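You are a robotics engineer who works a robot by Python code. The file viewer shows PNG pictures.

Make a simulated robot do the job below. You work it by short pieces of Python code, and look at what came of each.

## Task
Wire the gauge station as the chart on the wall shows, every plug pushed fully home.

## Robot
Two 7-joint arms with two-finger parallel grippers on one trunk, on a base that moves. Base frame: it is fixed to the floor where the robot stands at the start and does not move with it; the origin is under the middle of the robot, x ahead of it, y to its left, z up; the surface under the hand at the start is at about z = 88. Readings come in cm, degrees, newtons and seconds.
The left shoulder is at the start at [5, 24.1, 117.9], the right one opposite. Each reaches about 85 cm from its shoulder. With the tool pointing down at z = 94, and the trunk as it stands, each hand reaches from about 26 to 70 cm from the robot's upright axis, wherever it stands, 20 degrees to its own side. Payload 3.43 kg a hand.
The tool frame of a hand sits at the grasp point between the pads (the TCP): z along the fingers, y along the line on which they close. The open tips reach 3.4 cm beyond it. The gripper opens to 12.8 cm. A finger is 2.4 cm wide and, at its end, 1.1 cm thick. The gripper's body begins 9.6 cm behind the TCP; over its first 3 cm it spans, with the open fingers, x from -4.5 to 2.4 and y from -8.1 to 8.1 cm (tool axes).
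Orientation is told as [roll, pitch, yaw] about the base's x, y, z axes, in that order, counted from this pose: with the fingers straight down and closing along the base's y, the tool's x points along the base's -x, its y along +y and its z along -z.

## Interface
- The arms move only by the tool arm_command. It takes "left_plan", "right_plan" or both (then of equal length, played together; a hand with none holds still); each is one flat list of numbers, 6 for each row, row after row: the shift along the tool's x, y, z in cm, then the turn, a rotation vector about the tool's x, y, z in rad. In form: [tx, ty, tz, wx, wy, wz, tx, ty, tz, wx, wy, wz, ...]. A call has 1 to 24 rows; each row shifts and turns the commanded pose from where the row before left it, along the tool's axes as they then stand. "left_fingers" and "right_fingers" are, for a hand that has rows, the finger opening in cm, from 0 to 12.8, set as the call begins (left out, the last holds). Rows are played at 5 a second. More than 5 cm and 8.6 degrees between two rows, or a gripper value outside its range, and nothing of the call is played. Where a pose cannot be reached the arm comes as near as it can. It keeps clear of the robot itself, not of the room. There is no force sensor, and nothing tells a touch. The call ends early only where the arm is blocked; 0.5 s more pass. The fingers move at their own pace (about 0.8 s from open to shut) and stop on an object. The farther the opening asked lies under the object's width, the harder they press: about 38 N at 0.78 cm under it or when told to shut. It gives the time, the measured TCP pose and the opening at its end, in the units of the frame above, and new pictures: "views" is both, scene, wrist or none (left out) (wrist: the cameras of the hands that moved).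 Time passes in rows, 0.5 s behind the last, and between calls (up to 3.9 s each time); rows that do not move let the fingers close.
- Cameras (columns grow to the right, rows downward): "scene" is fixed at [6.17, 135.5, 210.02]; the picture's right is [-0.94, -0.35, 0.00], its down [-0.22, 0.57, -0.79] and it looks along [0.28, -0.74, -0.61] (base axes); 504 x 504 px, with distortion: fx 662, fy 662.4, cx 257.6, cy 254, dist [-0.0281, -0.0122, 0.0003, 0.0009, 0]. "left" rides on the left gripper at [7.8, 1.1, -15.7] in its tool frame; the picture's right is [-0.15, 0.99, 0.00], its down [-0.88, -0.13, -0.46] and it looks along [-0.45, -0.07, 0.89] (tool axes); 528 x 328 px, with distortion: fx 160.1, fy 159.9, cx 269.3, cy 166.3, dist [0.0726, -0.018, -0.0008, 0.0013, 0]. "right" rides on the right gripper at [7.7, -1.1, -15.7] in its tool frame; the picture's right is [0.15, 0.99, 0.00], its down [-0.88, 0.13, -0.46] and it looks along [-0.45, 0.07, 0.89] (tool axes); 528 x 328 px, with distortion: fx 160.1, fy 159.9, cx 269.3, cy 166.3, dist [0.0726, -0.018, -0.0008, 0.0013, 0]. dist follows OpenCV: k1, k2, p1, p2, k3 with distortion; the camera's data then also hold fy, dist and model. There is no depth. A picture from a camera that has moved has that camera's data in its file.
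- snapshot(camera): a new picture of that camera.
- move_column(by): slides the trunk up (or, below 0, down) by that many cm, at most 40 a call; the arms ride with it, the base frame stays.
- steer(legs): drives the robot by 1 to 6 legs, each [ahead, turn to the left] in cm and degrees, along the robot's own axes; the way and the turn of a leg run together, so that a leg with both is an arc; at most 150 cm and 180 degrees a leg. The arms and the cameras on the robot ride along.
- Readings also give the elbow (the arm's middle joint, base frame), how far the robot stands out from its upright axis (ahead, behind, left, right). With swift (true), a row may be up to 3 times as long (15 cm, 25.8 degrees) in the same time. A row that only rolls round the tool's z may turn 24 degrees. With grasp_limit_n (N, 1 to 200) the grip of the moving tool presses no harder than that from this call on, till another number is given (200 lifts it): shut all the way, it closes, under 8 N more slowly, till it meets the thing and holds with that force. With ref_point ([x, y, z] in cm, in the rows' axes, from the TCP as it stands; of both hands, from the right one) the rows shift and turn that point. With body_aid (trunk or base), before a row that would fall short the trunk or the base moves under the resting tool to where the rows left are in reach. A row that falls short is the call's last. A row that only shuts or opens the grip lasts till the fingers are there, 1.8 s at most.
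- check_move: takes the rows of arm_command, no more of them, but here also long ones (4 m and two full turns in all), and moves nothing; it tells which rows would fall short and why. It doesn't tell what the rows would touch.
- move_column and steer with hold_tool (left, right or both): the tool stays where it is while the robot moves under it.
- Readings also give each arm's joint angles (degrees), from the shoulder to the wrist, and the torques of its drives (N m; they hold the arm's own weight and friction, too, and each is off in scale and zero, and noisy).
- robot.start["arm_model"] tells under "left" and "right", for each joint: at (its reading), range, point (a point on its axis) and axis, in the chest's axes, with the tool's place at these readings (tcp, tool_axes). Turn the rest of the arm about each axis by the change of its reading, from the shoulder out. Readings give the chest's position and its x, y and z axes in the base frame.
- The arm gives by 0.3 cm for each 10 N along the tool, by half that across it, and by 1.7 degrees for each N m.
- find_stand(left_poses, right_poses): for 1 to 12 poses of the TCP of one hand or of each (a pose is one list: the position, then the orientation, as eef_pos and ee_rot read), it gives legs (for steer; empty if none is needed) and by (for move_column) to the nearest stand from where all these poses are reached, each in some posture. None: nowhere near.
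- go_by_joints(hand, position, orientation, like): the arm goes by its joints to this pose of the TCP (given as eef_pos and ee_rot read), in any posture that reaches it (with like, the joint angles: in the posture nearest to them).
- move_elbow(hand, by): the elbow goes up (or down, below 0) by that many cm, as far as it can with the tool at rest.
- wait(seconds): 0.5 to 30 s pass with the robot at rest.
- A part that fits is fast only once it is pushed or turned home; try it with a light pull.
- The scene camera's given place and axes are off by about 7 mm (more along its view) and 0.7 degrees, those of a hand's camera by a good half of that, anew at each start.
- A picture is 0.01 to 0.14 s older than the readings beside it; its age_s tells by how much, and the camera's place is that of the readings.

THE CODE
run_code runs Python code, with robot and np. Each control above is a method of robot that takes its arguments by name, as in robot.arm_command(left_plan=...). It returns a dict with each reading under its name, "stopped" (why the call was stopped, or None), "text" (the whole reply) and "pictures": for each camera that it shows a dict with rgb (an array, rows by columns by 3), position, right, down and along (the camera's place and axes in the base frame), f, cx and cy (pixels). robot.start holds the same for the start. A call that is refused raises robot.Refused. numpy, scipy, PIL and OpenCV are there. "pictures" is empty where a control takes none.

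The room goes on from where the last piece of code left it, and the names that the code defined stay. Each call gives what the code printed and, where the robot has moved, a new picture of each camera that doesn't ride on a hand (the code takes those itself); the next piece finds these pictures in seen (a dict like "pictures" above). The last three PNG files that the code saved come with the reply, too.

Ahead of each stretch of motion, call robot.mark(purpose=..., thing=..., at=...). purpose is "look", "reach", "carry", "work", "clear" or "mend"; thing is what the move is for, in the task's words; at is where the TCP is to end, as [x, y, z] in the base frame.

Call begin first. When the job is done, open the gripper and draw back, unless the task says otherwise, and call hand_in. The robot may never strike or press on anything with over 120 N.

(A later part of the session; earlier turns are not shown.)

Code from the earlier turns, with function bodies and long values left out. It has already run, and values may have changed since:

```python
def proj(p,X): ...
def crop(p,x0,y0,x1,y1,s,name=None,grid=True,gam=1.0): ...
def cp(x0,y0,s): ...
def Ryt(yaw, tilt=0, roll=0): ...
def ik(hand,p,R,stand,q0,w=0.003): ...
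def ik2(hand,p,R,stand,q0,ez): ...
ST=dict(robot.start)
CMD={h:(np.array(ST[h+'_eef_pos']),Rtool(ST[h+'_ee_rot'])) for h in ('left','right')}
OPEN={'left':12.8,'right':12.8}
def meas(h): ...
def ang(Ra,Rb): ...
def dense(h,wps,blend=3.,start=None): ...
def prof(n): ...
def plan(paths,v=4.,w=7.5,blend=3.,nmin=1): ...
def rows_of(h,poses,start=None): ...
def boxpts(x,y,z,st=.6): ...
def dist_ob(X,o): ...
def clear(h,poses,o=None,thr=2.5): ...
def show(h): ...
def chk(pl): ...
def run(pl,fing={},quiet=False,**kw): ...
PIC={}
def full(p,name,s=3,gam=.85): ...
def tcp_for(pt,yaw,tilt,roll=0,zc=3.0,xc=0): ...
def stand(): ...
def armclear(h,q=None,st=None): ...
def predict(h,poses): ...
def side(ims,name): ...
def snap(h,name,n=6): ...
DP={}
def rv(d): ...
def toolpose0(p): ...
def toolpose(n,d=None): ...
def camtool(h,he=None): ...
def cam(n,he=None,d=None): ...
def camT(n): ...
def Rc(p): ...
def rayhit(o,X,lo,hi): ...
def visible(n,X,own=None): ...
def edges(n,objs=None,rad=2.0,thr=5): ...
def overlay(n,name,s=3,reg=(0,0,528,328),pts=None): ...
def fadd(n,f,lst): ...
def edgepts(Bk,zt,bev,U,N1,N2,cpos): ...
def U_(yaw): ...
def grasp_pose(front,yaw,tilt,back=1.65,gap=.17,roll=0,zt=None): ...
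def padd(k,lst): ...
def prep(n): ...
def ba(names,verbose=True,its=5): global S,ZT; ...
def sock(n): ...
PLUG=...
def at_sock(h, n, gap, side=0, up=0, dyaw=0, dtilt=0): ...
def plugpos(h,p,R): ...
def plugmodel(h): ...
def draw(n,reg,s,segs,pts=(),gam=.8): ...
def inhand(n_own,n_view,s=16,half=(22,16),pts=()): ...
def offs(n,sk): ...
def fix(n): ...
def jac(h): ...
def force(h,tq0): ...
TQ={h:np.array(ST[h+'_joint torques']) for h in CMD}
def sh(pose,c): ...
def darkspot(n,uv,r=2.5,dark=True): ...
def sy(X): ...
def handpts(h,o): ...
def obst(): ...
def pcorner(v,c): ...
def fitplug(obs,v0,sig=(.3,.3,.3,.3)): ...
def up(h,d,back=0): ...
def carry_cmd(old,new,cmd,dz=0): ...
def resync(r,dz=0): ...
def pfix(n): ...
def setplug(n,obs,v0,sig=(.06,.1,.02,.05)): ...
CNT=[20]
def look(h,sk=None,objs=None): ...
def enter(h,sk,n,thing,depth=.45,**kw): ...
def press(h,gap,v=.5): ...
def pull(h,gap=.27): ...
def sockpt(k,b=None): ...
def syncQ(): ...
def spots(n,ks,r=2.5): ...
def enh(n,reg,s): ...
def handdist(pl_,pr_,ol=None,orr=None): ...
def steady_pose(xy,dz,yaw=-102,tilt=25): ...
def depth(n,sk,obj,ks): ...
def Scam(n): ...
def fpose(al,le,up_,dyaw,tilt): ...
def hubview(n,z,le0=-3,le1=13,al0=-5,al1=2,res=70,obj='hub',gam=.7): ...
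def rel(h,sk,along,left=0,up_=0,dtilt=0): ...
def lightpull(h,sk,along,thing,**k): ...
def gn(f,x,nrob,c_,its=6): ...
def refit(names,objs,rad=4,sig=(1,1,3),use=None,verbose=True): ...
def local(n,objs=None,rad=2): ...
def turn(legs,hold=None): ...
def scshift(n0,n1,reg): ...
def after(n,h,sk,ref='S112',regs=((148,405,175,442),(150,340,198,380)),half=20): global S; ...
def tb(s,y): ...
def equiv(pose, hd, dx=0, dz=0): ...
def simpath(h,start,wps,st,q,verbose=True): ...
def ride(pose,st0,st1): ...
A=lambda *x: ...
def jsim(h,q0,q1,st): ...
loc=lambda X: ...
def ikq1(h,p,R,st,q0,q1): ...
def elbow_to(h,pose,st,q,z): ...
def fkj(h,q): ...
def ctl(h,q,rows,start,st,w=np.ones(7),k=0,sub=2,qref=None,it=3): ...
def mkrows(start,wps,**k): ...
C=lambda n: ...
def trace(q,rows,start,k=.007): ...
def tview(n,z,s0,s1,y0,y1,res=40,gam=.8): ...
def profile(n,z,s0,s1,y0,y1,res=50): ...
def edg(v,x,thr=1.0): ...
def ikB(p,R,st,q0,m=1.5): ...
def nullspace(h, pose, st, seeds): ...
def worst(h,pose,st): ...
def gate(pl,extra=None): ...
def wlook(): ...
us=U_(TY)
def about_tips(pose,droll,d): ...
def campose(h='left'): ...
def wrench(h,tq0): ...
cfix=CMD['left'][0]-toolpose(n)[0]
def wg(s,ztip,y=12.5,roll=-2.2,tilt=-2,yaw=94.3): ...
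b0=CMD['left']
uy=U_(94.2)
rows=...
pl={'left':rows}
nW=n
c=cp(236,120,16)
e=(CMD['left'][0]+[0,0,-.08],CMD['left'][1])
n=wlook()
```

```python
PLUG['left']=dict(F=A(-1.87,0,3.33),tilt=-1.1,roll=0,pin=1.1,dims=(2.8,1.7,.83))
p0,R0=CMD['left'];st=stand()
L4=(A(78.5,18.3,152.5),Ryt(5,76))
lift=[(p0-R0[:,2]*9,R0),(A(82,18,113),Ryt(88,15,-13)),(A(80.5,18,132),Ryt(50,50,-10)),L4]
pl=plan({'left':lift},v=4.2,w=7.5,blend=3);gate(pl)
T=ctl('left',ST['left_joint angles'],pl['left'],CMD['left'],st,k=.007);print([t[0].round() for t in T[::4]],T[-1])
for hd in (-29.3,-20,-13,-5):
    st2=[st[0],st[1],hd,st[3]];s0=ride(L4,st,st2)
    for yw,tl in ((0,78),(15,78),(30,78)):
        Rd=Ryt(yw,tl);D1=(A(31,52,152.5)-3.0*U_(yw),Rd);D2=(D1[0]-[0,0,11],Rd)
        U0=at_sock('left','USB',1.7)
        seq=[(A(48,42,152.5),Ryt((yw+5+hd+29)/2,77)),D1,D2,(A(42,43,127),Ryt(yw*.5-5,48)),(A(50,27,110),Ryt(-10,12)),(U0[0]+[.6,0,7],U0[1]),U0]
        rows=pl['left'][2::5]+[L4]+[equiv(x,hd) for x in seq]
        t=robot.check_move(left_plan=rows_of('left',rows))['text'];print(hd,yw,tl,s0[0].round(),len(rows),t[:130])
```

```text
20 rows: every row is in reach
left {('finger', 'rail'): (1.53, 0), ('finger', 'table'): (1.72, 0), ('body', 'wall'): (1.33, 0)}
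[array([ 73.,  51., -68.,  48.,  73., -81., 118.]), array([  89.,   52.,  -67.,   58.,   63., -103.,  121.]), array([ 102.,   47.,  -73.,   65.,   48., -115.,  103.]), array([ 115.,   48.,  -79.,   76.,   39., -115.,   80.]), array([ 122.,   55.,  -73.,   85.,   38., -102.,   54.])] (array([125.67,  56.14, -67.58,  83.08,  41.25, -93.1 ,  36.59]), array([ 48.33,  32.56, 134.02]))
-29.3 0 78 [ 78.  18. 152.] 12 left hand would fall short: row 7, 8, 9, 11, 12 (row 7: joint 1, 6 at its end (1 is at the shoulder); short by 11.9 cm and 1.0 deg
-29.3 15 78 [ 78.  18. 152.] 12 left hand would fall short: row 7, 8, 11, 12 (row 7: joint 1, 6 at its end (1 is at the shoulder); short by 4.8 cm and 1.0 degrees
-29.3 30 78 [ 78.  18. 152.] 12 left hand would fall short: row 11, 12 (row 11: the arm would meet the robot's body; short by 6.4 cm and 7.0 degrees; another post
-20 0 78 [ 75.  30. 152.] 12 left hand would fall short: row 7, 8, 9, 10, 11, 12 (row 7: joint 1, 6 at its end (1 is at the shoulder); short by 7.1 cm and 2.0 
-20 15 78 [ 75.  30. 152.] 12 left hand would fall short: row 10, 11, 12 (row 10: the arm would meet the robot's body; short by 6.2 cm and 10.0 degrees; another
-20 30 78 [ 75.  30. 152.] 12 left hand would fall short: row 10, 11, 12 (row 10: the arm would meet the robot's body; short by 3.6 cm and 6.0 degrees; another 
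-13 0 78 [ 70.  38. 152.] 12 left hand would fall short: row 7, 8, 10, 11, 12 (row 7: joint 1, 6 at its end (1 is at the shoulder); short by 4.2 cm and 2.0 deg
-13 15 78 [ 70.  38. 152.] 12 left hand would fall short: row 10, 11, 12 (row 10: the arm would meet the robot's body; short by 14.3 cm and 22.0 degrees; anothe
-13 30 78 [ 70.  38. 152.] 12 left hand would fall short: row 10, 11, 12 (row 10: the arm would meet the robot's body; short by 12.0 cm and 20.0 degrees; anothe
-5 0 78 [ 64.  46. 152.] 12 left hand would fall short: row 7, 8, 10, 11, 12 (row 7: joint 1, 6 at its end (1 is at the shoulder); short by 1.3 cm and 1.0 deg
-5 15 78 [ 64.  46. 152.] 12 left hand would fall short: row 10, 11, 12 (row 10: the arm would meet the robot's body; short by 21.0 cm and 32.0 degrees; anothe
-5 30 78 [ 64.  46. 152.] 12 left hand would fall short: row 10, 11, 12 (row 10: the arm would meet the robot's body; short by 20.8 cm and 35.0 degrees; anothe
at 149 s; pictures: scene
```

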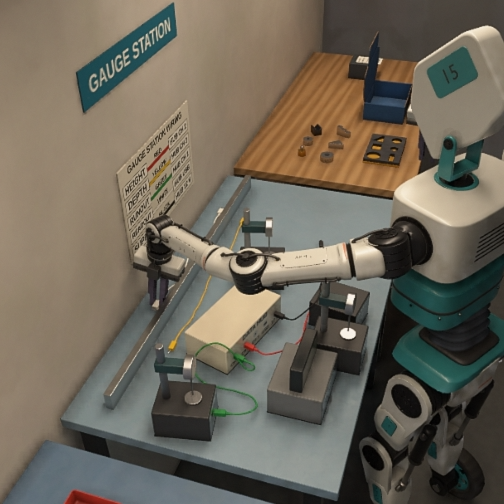

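```python
U0=at_sock('left','USB',1.7);base=pl['left'][2::6]+[L4]
for hd in (-29.3,-20,-13,-5):
    seq=[(A(56,24,118),Ryt(-5,20)),(U0[0]+[.6,0,7],U0[1]),U0]
    print('direct',hd,robot.check_move(left_plan=rows_of('left',base+[equiv(x,hd) for x in seq]))['text'][:120])
import itertools
good=[]
for hd,(yw,tl),(dx,dy),zc in itertools.product((-20,-13,-5),((0,92),(15,92),(30,85),(45,80),(15,100)),((32,52),(36,53)),(150,)):
    Rd=Ryt(yw,tl);D1=(A(dx,dy,zc)-3.2*U_(yw),Rd);D2=(A(dx,dy,140)-3.2*U_(yw),Rd)
    for via in (0,1):
        seq=[(A(48,43,151),Ryt((yw+5+hd+29)/2,(77+tl)/2)),D1,D2]+([(A(46,43,130),Ryt(yw*.5,60)),(A(54,28,115),Ryt(-5,22))],[(A(47,44,122),Ryt(yw*.5,50)),(A(56,32,110),Ryt(0,15))])[via]+[(U0[0]+[.6,0,7],U0[1]),U0]
        t=robot.check_move(left_plan=rows_of('left',base+[equiv(x,hd) for x in seq]))['text'];print(hd,yw,tl,dx,via,t[22:110] if 'fall' in t else 'OK')
print(len(base))
```

```text
direct -29.3 left hand would fall short: row 6, 7 (row 6: the arm would meet the robot's body; short by 11.7 cm and 15.0 degrees; ano
direct -20 every row is in reach
direct -13 every row is in reach
direct -5 every row is in reach
-20 0 92 32 0 hort: row 6, 7, 8, 9, 10, 11 (row 6: joint 1, 6 at its end (1 is at the shoulder); short
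-20 0 92 32 1 hort: row 6, 7, 8, 9, 10, 11 (row 6: joint 1, 6 at its end (1 is at the shoulder); short
-20 0 92 36 0 hort: row 6, 7, 9, 10, 11 (row 6: joint 1, 6 at its end (1 is at the shoulder); short by
-20 0 92 36 1 hort: row 6, 7, 9, 10, 11 (row 6: joint 1, 6 at its end (1 is at the shoulder); short by
-20 15 92 32 0 hort: row 7, 9, 10, 11 (row 7: joint 1, 6 at its end (1 is at the shoulder); short by 3.
-20 15 92 32 1 hort: row 7, 10, 11 (row 7: joint 1, 6 at its end (1 is at the shoulder); short by 3.8 c
-20 15 92 36 0 hort: row 9, 10, 11 (row 9: the arm would meet the robot's body; short by 5.5 cm and 10.
-20 15 92 36 1 hort: row 10, 11 (row 10: the arm would meet the robot's body; short by 16.4 cm and 20.0
-20 30 85 32 0 hort: row 9, 10, 11 (row 9: the arm would meet the robot's body; short by 1.8 cm and 3.0
-20 30 85 32 1 hort: row 10, 11 (row 10: the arm would meet the robot's body; short by 15.2 cm and 18.0
-20 30 85 36 0 hort: row 9, 10, 11 (row 9: the arm would meet the robot's body; short by 2.3 cm and 4.0
-20 30 85 36 1 hort: row 10, 11 (row 10: the arm would meet the robot's body; short by 14.4 cm and 17.0
-20 45 80 32 0 hort: row 9, 10, 11 (row 9: the arm would meet the robot's body; short by 1.5 cm and 3.0
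-20 45 80 32 1 hort: row 10, 11 (row 10: the arm would meet the robot's body; short by 12.5 cm and 15.0
-20 45 80 36 0 hort: row 9, 10, 11 (row 9: the arm would meet the robot's body; short by 1.9 cm and 4.0
-20 45 80 36 1 hort: row 10, 11 (row 10: the arm would meet the robot's body; short by 12.3 cm and 15.0
-20 15 100 32 0 OK
-20 15 100 32 1 OK
-20 15 100 36 0 OK
-20 15 100 36 1 OK
-13 0 92 32 0 OK
-13 0 92 32 1 OK
-13 0 92 36 0 OK
-13 0 92 36 1 OK
-13 15 92 32 0 hort: row 9, 10, 11 (row 9: the arm would meet the robot's body; short by 13.6 cm and 24
-13 15 92 32 1 hort: row 9, 10, 11 (row 9: the arm would meet the robot's body; short by 11.5 cm and 21
-13 15 92 36 0 OK
-13 15 92 36 1 OK
-13 30 85 32 0 hort: row 9, 10, 11 (row 9: the arm would meet the robot's body; short by 10.9 cm and 20
-13 30 85 32 1 hort: row 9, 10, 11 (row 9: the arm would meet the robot's body; short by 2.8 cm and 5.0
-13 30 85 36 0 hort: row 9, 10, 11 (row 9: the arm would meet the robot's body; short by 11.3 cm and 21
-13 30 85 36 1 hort: row 9, 10, 11 (row 9: the arm would meet the robot's body; short by 2.9 cm and 6.0
-13 45 80 32 0 hort: row 9, 10, 11 (row 9: the arm would meet the robot's body; short by 11.3 cm and 24
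-13 45 80 32 1 hort: row 9, 10, 11 (row 9: the arm would meet the robot's body; short by 2.9 cm and 6.0
-13 45 80 36 0 hort: row 9, 10, 11 (row 9: the arm would meet the robot's body; short by 11.2 cm and 24
-13 45 80 36 1 hort: row 9, 10, 11 (row 9: the arm would meet the robot's body; short by 3.7 cm and 8.0
-13 15 100 32 0 OK
-13 15 100 32 1 OK
-13 15 100 36 0 OK
-13 15 100 36 1 OK
-5 0 92 32 0 OK
-5 0 92 32 1 OK
-5 0 92 36 0 OK
-5 0 92 36 1 OK
-5 15 92 32 0 OK
-5 15 92 32 1 OK
-5 15 92 36 0 OK
-5 15 92 36 1 OK
-5 30 85 32 0 hort: row 9, 10, 11 (row 9: the arm would meet the robot's body; short by 20.3 cm and 38
-5 30 85 32 1 hort: row 9, 10, 11 (row 9: the arm would meet the robot's body; short by 15.4 cm and 31
-5 30 85 36 0 hort: row 9, 10, 11 (row 9: the arm would meet the robot's body; short by 20.1 cm and 38
-5 30 85 36 1 hort: row 9, 10, 11 (row 9: the arm would meet the robot's body; short by 14.5 cm and 29
-5 45 80 32 0 hort: row 9, 10, 11 (row 9: the arm would meet the robot's body; short by 20.6 cm and 42
-5 45 80 32 1 hort: row 9, 10, 11 (row 9: the arm would meet the robot's body; short by 14.5 cm and 31
-5 45 80 36 0 hort: row 9, 10, 11 (row 9: the arm would meet the robot's body; short by 19.9 cm and 41
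-5 45 80 36 1 hort: row 9, 10, 11 (row 9: the arm would meet the robot's body; short by 14.2 cm and 31
-5 15 100 32 0 OK
-5 15 100 32 1 OK
-5 15 100 36 0 OK
-5 15 100 36 1 OK
4
at 149 s; pictures: scene
```

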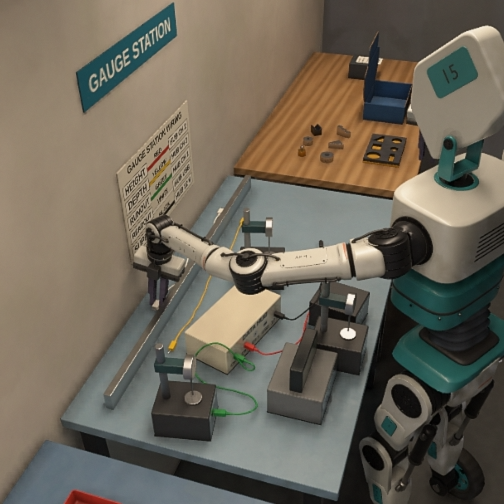

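```python
L4=(A(78.5,18.3,151.5),Ryt(2,88))
lift=[(p0-R0[:,2]*9,R0),(A(82,18,112),Ryt(88,15,-14)),(A(80.5,18,131),Ryt(48,55,-10)),L4]
pl=plan({'left':lift},v=4.0,w=7.5,blend=3)
if gate(pl) and len(pl['left'])<=24:
    robot.mark(purpose='carry',thing='white lead to HUB USB',at=list(map(float,at_sock('left','USB',0)[0])))
    run(pl);print(armclear('left'))
    CNT[0]+=1;n='L%d'%CNT[0];snap('left',n,6);full(PIC[n],'a_'+n+'.png',2)
    snap('scene','S'+n,6);full(PIC['S'+n],'s_'+n+'.png',3)
```

```text
21 rows: every row is in reach
left {('finger', 'rail'): (1.5, 0), ('finger', 'table'): (1.65, 0), ('body', 'wall'): (1.32, 0)}
left [ 78.69  18.08 151.64] [  2.8 -88.   -0.6] err [ 0.19 -0.22  0.14] [0.1 0.  0.2] open 1.6 q [130.9, 66.4, -82.3, 96.0, 39.8, -78.4, 46.6] elb [45.96, 37.12, 131.88] chest z 122.3
{}
at 155 s; pictures: scene, a_L132.png, s_L132.png
```

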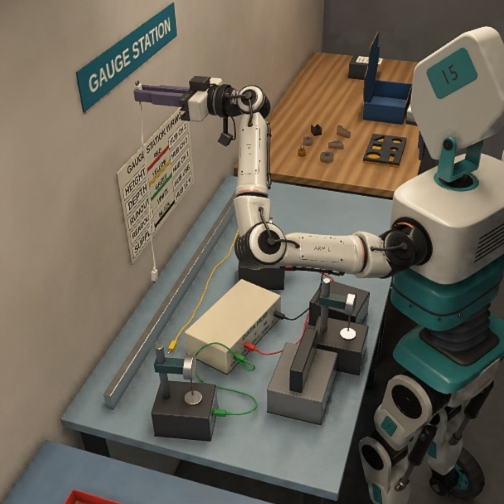

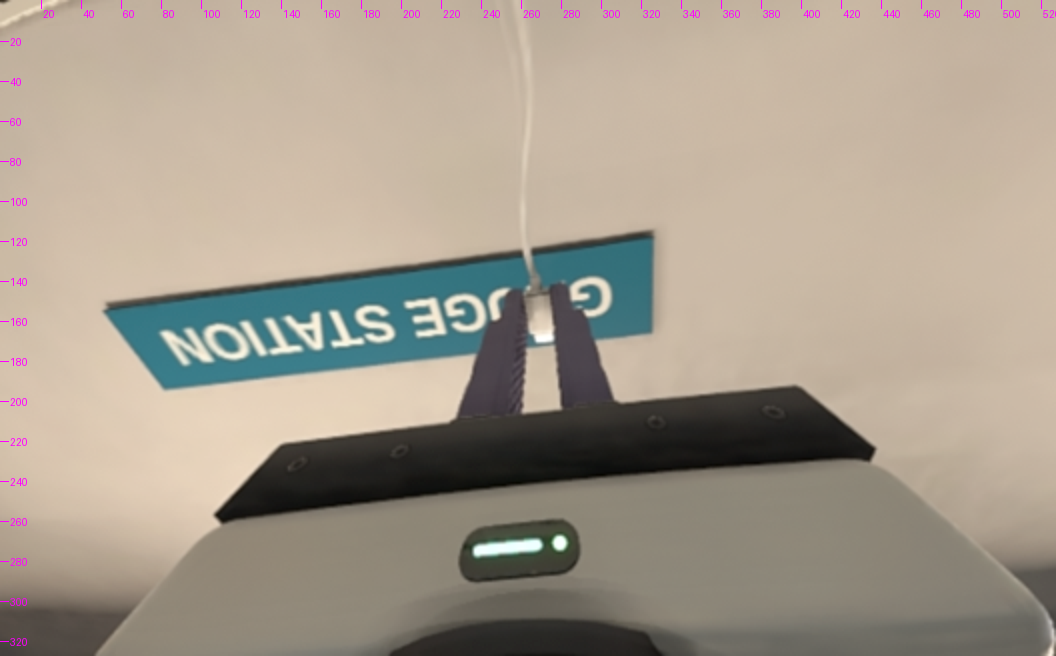

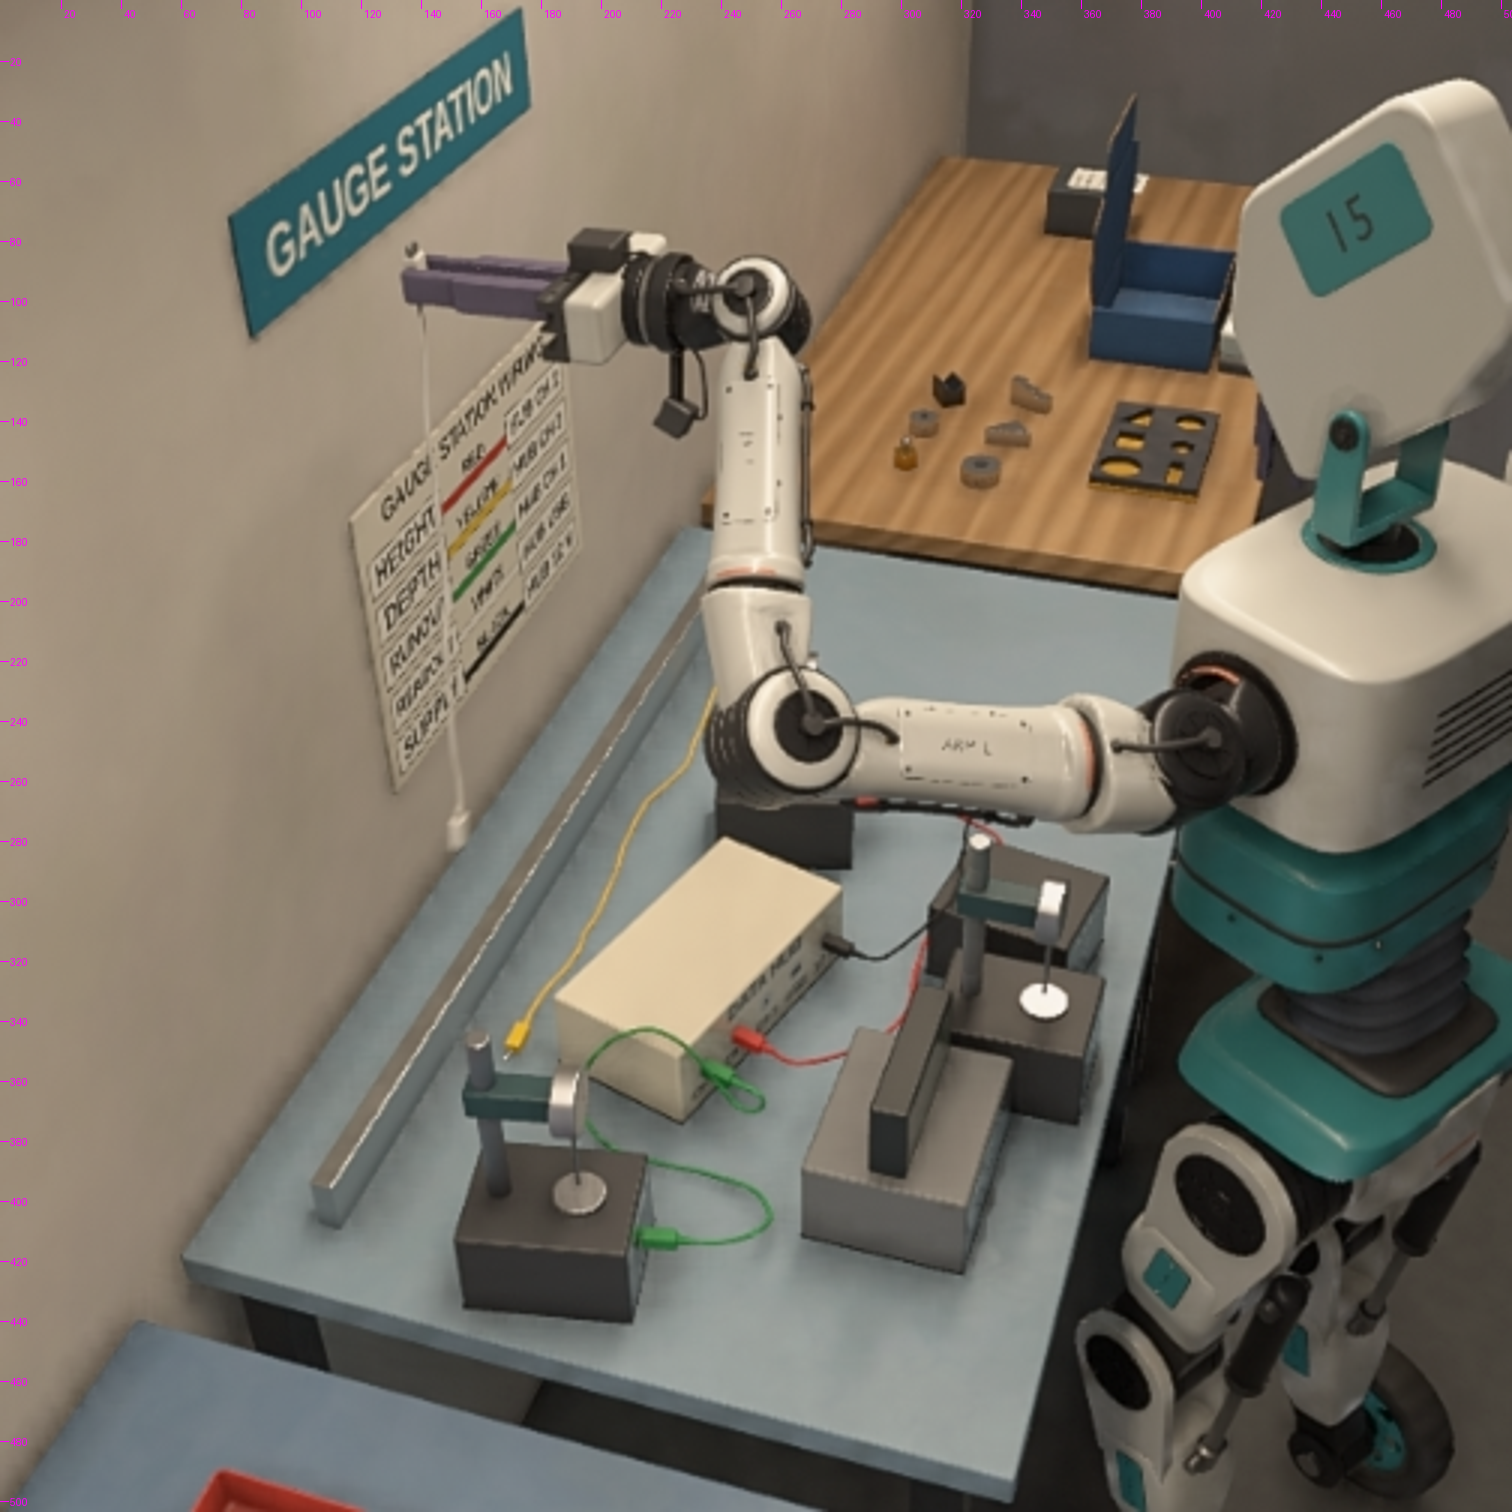

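```python
snap('scene','S132',20);snap('left','L132',12);S=Scam('S132');t,R=toolpose('L132')
hp=t+R@[2,0,3.35];print(hp,[ (z,proj(S,A(hp[0],hp[1],z))[0].round(1)) for z in (96,98,100,102,104)])
side([crop(PIC['S132'],125,72,165,112,16,gam=1.),inhand('L132','S132',16,(20,20))],'c_L132.png')
side([crop(PIC['S132'],135,255,175,300,16,gam=1.),crop(PIC['L132'],250,132,290,177,16,gam=1.)],'d_L132.png')
```

```text
[ 81.91  18.18 149.52] [(96, array([163.5, 285.3])), (98, array([162.8, 279.5])), (100, array([162. , 273.7])), (102, array([161.2, 267.8])), (104, array([160.5, 261.9]))]
at 158 s; pictures: c_L132.png, d_L132.png
```

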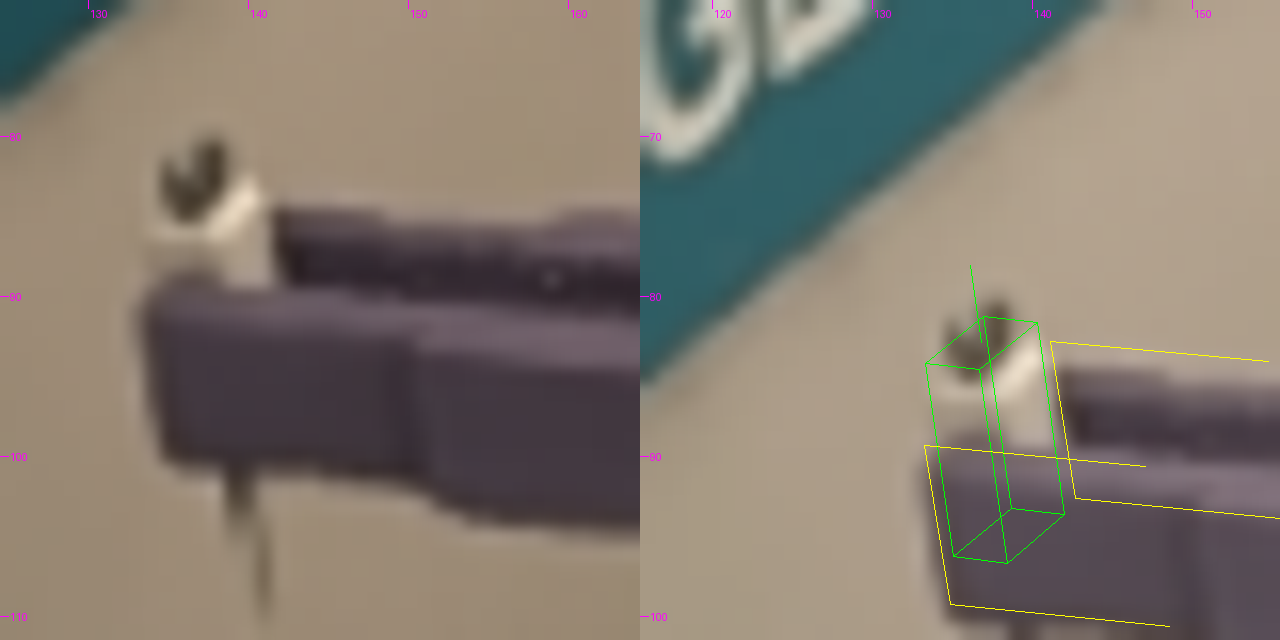

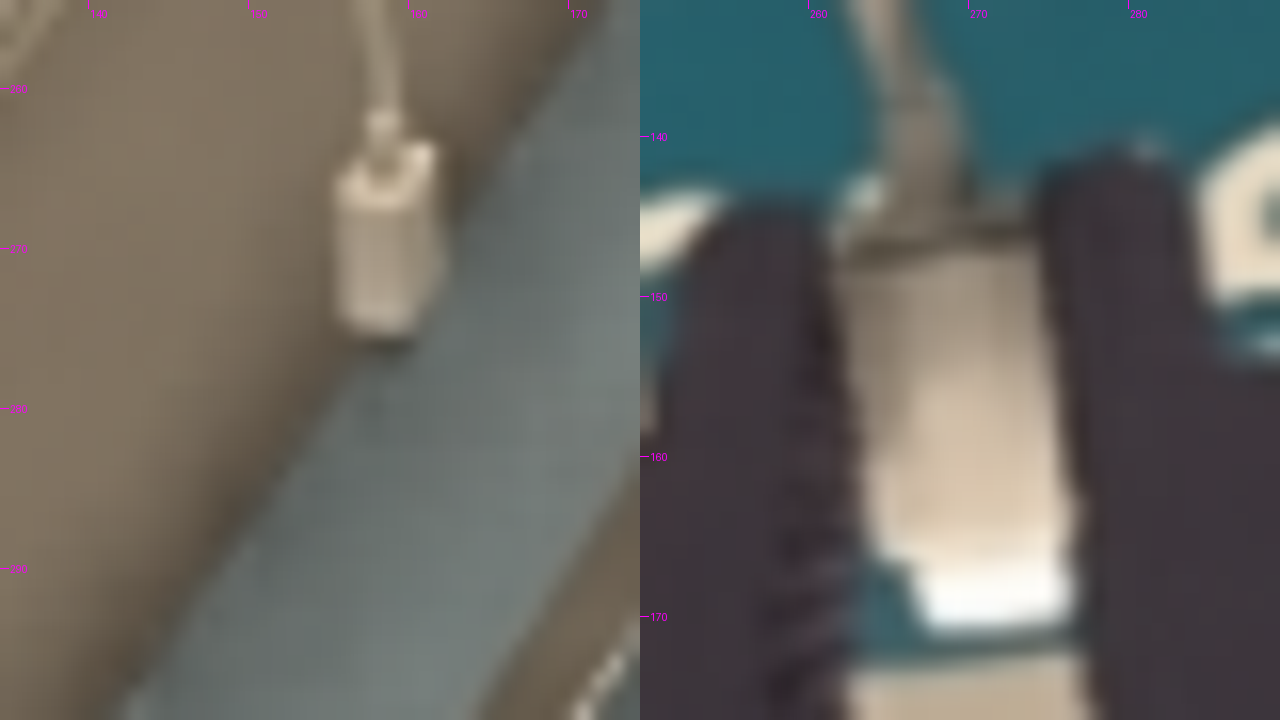

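```python
r=turn([[0,17]]);st=stand()
yw,tl=5,96;Rd=Ryt(yw,tl);D1=(A(31.5,52,151)-3.3*U_(yw),Rd);D2=(A(31.5,52,142.5)-3.3*U_(yw),Rd)
pl=plan({'left':[(A(48,42.5,152),Ryt(12,92)),(A(39,48,151.5),Ryt(8,95)),D1,D2]},v=3.0,w=6,blend=4)
rest=[(A(41,44,130),Ryt(0,66)),(A(52,30,115),Ryt(-6,24)),(U0[0]+[.6,0,7],U0[1]),U0]
gate(pl);print(robot.check_move(left_plan=rows_of('left',pl['left'][::3]+[D2]+rest))['text'])
T=ctl('left',ST['left_joint angles'],pl['left']+mkrows(D2,rest),CMD['left'],st,k=.007)
for t_ in T[::3]: print(t_[0].round(),t_[1].round(),armclear('left',t_[0],st))
```

```text
stand [  6.98  -0.29 -12.55 122.3 ] None
left [ 70.23  38.07 151.71] [  1.1 -87.9  17.9] err [ 0.17 -0.17  0.21] [0.01 0.11 0.18] open 1.6 q [130.8, 66.4, -82.2, 95.9, 39.8, -78.5, 46.6] elb [33.51, 46.75, 131.66] chest z 122.3
right [ 35.37 -34.   117.91] [  0.  -11.8 -77.1] err [ 0.02 -0.25  0.04] [-0.    0.   -0.22] open 2.29 q [138.8, 54.9, -107.4, 121.0, -64.3, 103.7, -53.4] elb [14.31, -51.49, 136.5] chest z 122.3
19 rows: every row is in reach
left {}
every row is in reach
[131.  68. -81.  98.  41. -79.  46.] [ 33.  47. 131.] {}
[135.  78. -74. 111.  48. -85.  41.] [ 29.  50. 129.] {}
[140.  86. -65. 119.  58. -91.  35.] [ 26.  52. 126.] {}
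[145.  93. -55. 120.  70. -96.  26.] [ 23.  53. 123.] {}
[ 150.   96.  -44.  115.   79. -104.   15.] [ 22.  53. 121.] {}
[ 153.   95.  -31.  110.   83. -115.    8.] [ 22.  53. 122.] {}
[ 156.  113.  -37.  118.   94. -109.    6.] [ 18.  52. 113.] {}
[ 152.  119.  -47.  126.   98. -107.   10.] [ 16.  51. 111.] {}
[ 142.  122.  -61.  134.   97. -102.   18.] [ 13.  51. 111.] {}
[ 127.  111.  -71.  137.   94. -100.   33.] [ 16.  53. 117.] {}
[112.  90. -80. 129.  93. -98.  44.] [ 25.  52. 123.] {}
[100.  74. -86. 125.  95. -96.  54.] [ 33.  49. 124.] {}
[ 88.  66. -91. 122.  88. -88.  57.] [ 37.  46. 122.] {}
at 160 s; pictures: scene
```

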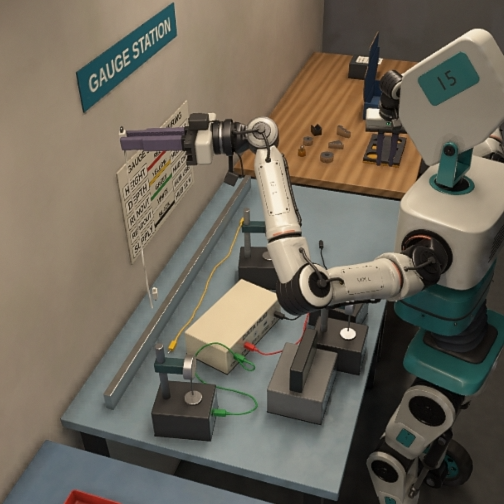

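```python
run(pl);print(armclear('left'))
snap('scene','tmp',25);snap('scene','S133',8);full(PIC['S133'],'s_133.png',3);S=Scam('S133')
print(proj(S,A(31.5,52,89.5)),proj(S,A(31.5,52,88)))
```

```text
left [ 28.41  51.36 142.62] [ 178.1  -83.9 -173. ] err [ 0.2  -0.35  0.12] [ 0.21 -0.08  0.11] open 1.64 q [143.2, 121.3, -31.7, 118.5, 100.1, -98.7, 5.3] elb [12.92, 50.92, 111.28] chest z 122.33
{}
[[300.37 455.43]] [[300.2  459.64]]
at 173 s; pictures: scene, s_133.png
```

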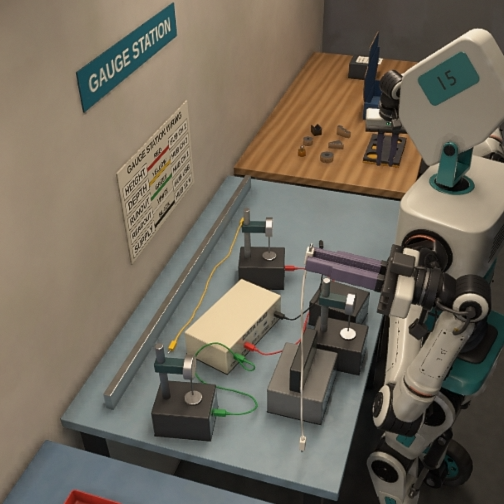

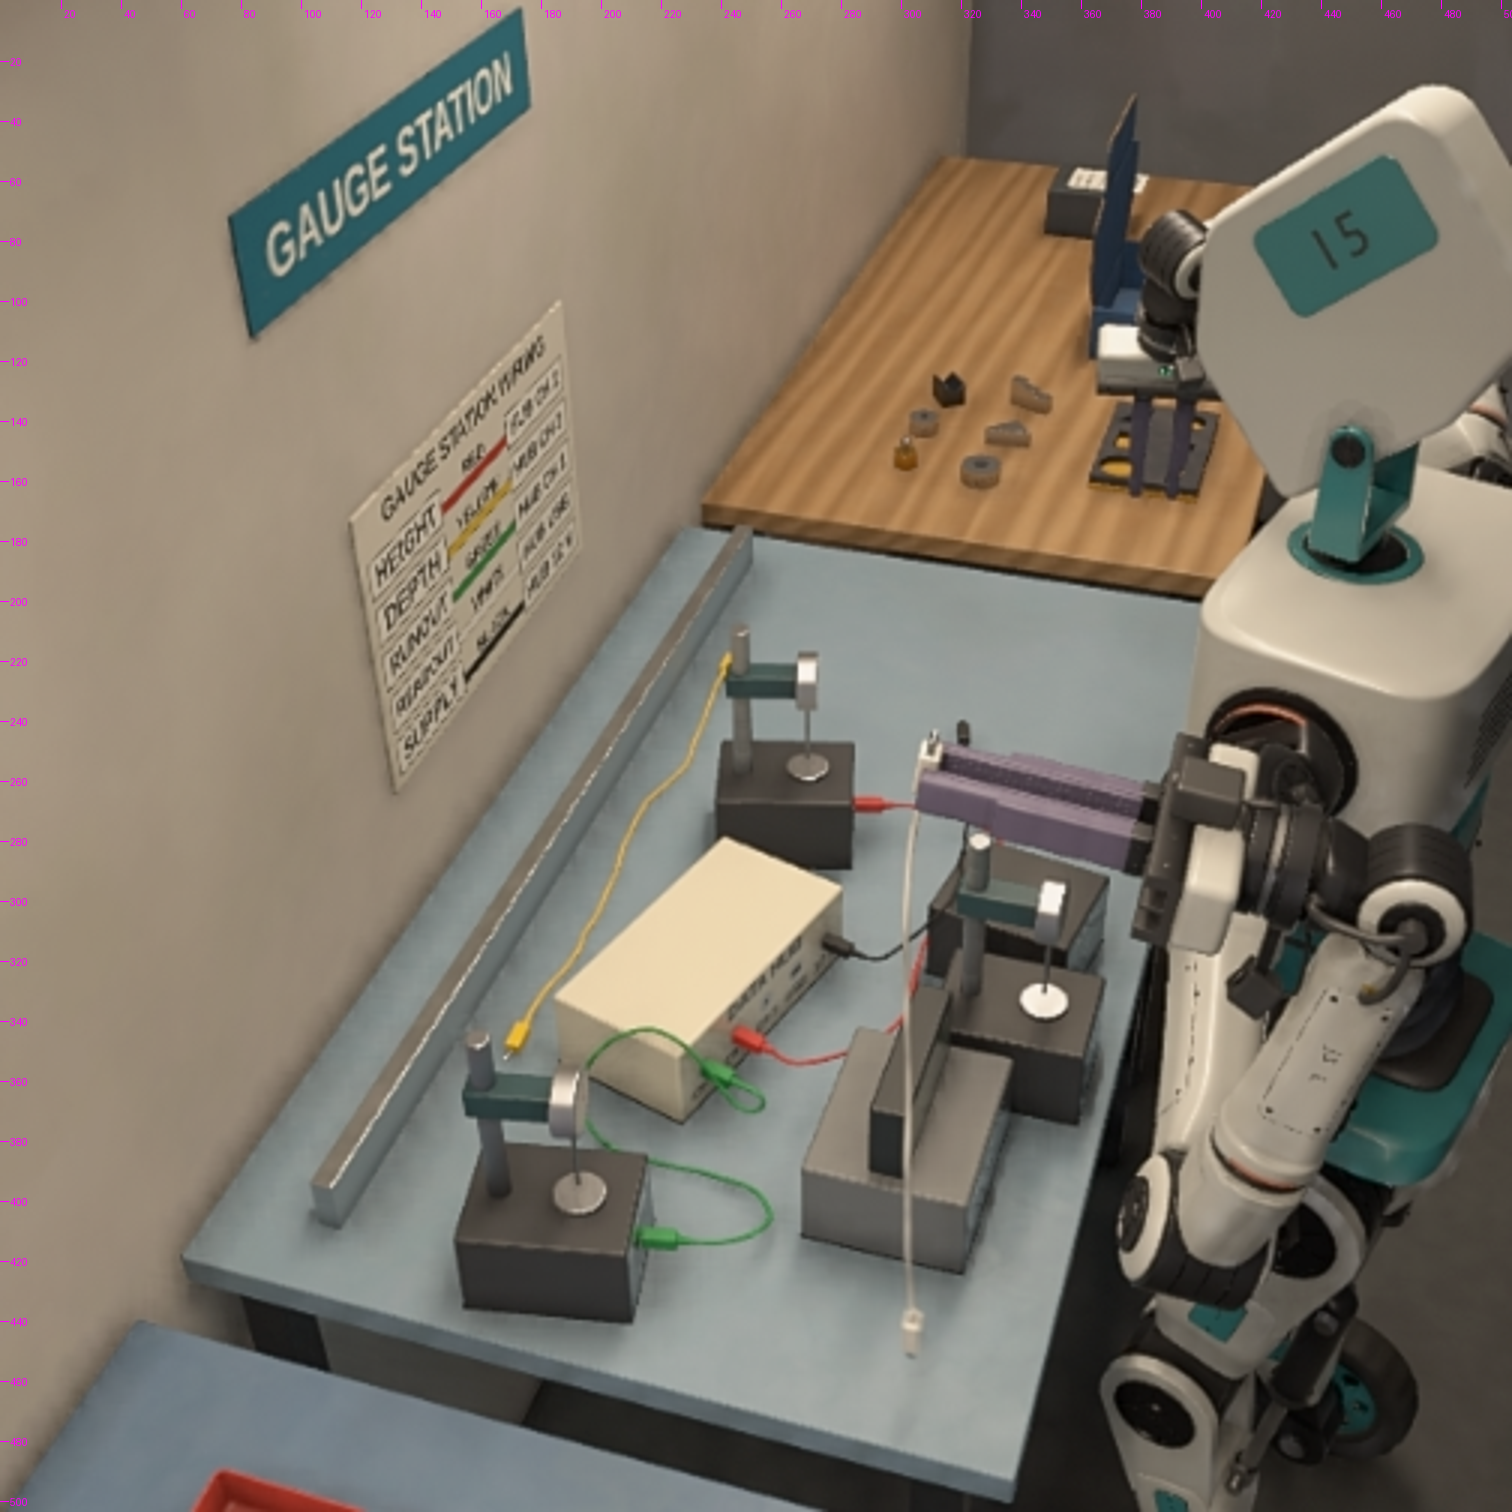

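```python
snap('left','L133',16);snap('scene','S133',24);S=Scam('S133');DP['L133']=np.zeros(6)
side([crop(PIC['S133'],295,236,335,280,16,gam=1.),inhand('L133','S133',16,(20,22))],'c_L133.png')
side([crop(PIC['S133'],285,425,325,465,16,gam=1.),crop(PIC['L133'],250,134,290,174,16,gam=.9)],'d_L133.png')
print(proj(S,toolpose('L133')[0]+toolpose('L133')[1]@PLUG['left']['F']))
```

```text
[[309.49 248.47]]
at 174 s; pictures: c_L133.png, d_L133.png
```

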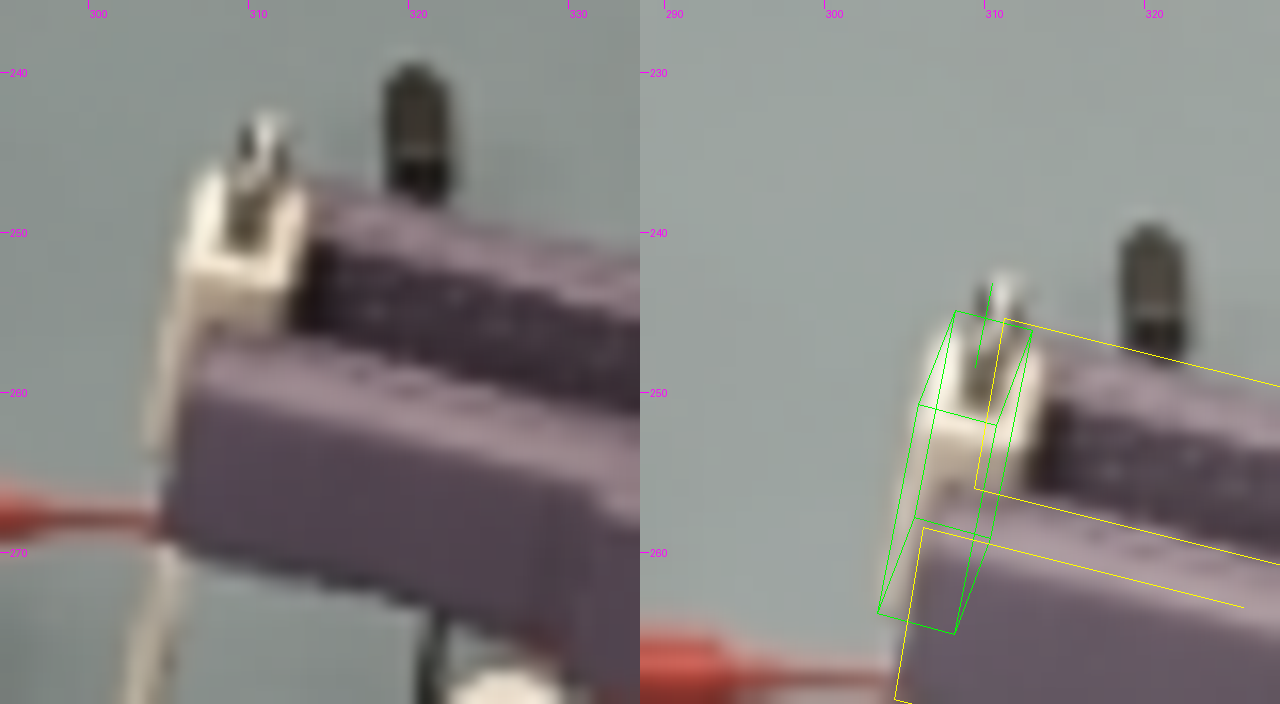

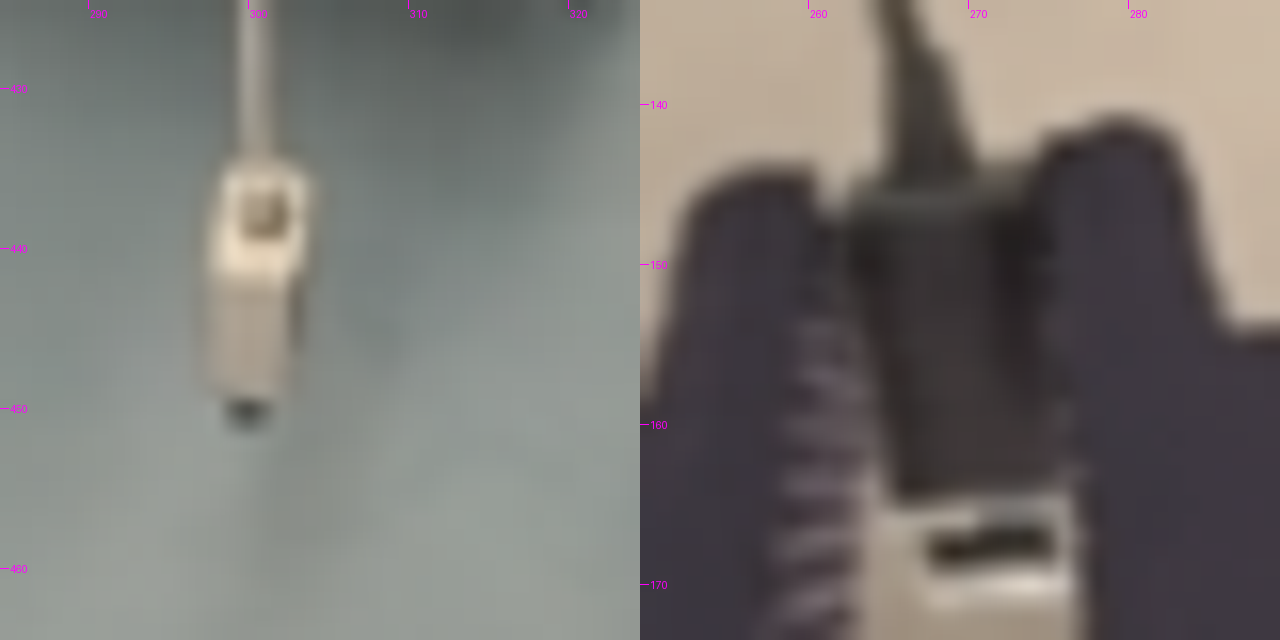

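```python
c=cp(236,120,16)
vW=fitplug([(nW,k,c(*uv)) for k,uv in (('BRT',(410,428)),('BLT',(618,410)),('FRT',(462,748)),('FLT',(652,732)),('BLb',(632,372)),('tip',(575,815)))],[*tb(85.95,14.24)[:2],94,2.75,1.7,1.1,1.1],(.1,.1,.03,.2))
t,R=toolpose('L131');Fw=R.T@(A(vW[0],vW[1],88+vW[5]/2+.135)-t);print(Fw)
PLUG['left']=dict(F=A(Fw[0],0,3.2),tilt=-1.1,roll=0,pin=float(vW[6]),dims=(2.77,1.68,1.1))
side([inhand('L133','S133',16,(20,22)),inhand('L133','L133',16,(20,22))],'e_L133.png')
def atplug(X,R): return A(*X)-R@PLUG['left']['F'],R
U0=at_sock('left','USB',1.85)
wps=[atplug((32,52,140.5),Ryt(5,94)),atplug((36,51,134),Ryt(3,84)),atplug((46,46,124),Ryt(0,58)),atplug((53.5,34,112),Ryt(-6,24)),atplug((53,21,103),Ryt(-10,3)),(U0[0]+[.2,0,4.5],U0[1]),U0]
pl=plan({'left':wps},v=4.0,w=7.5,blend=2.5);gate(pl)
T=ctl('left',ST['left_joint angles'],pl['left'],CMD['left'],st,k=.007)
for t_ in T[::3]+T[-1:]: print(t_[0].round(),t_[1].round(),armclear('left',t_[0],st))
print(worst('left',U0,st))
```

```text
plug [84.78 19.9  93.49  2.75  1.62  1.09  1.  ] res 0.28
[-1.82 -0.1   3.17]
20 rows: every row is in reach
left {('finger', 'hub'): (2.24, 17), ('cam', 'deppost'): (1.71, 19)}
[146. 124. -35. 119. 101. -98.   4.] [ 12.  50. 110.] {}
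[148. 135. -50. 127. 102. -98.  -0.] [ 10.  47. 105.] {}
[136. 131. -64. 132.  96. -96.   9.] [  9.  49. 109.] {}
[121. 116. -73. 134.  93. -96.  25.] [ 13.  52. 117.] {}
[108.  94. -79. 128.  94. -98.  40.] [ 24.  53. 123.] {}
[ 98.  72. -83. 122.  96. -98.  53.] [ 34.  48. 124.] {}
[ 86.  66. -89. 123.  88. -89.  57.] [ 37.  46. 121.] {}
[ 84.  66. -90. 123.  86. -87.  57.] [ 37.  46. 121.] {}
('elbz 107..141', {('upper', 'disp'): -0.4, ('fore', 'disp'): 0.8})
at 174 s; pictures: scene, e_L133.png
```

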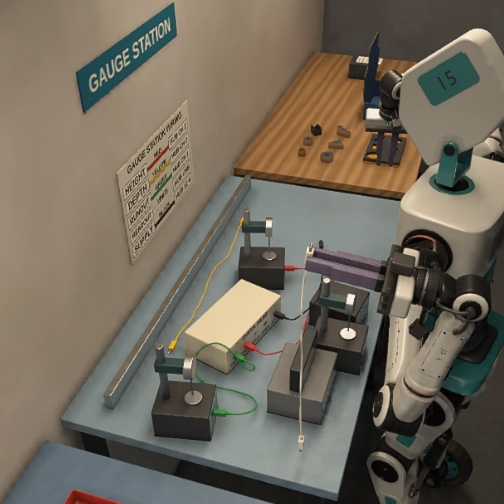

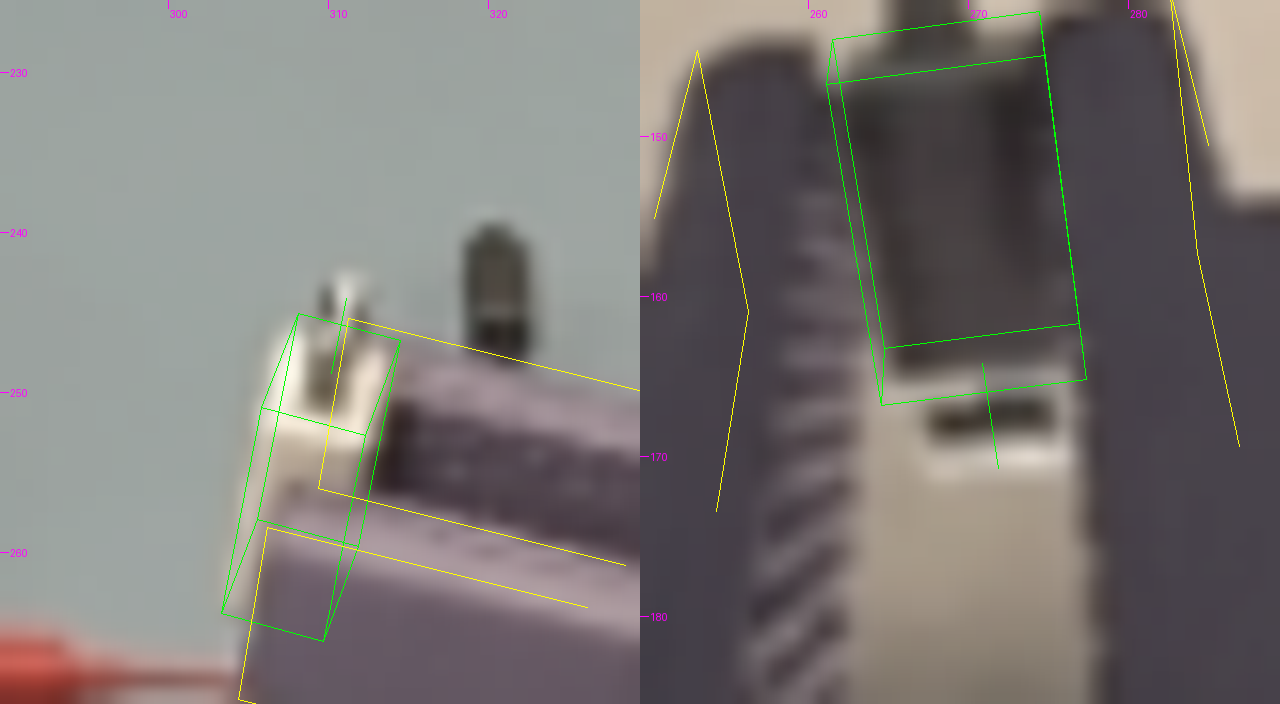

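```python
pl=plan({'left':wps[:4]+[atplug((52.5,22,103.5),Ryt(-10,3)),(U0[0]+[.1,0,6],U0[1])]},v=4.0,w=7.5,blend=2.5)
if gate(pl):
    run(pl);print(armclear('left'))
    n,s_,t_=look('left','USB');full(PIC[n],'a_'+n+'.png')
    snap('scene','S'+n,8);crop(PIC['S'+n],170,240,400,500,5,'s_'+n+'.png',gam=.8)
```

```text
18 rows: every row is in reach
left {}
left [ 49.29  18.68 101.27] [  0.3   1.1 -11.3] err [ 0.07 -0.13  0.09] [ 0.29 -0.06  0.24] open 1.64 q [98.9, 65.6, -95.1, 122.5, 95.5, -91.5, 58.0] elb [37.17, 45.74, 124.38] chest z 122.25
{}
L133 DP [-0.01  0.02  0.06  0.02 -0.04 -0.17] {'sup': (50, 0.37), 'dep': (33, 0.48), 'rd': (41, 0.42), 'hub': (40, 0.55), 'hei': (15, 0.26), 'run': (47, 0.28)}
L133 USB shoulder (along,left,up) [-1.66 -0.08  6.1 ] tip [-0.66 -0.08  6.1 ] est-cmd [ 0.09 -0.1   0.1 ]
at 178 s; pictures: scene, a_L133.png, s_L133.png
```

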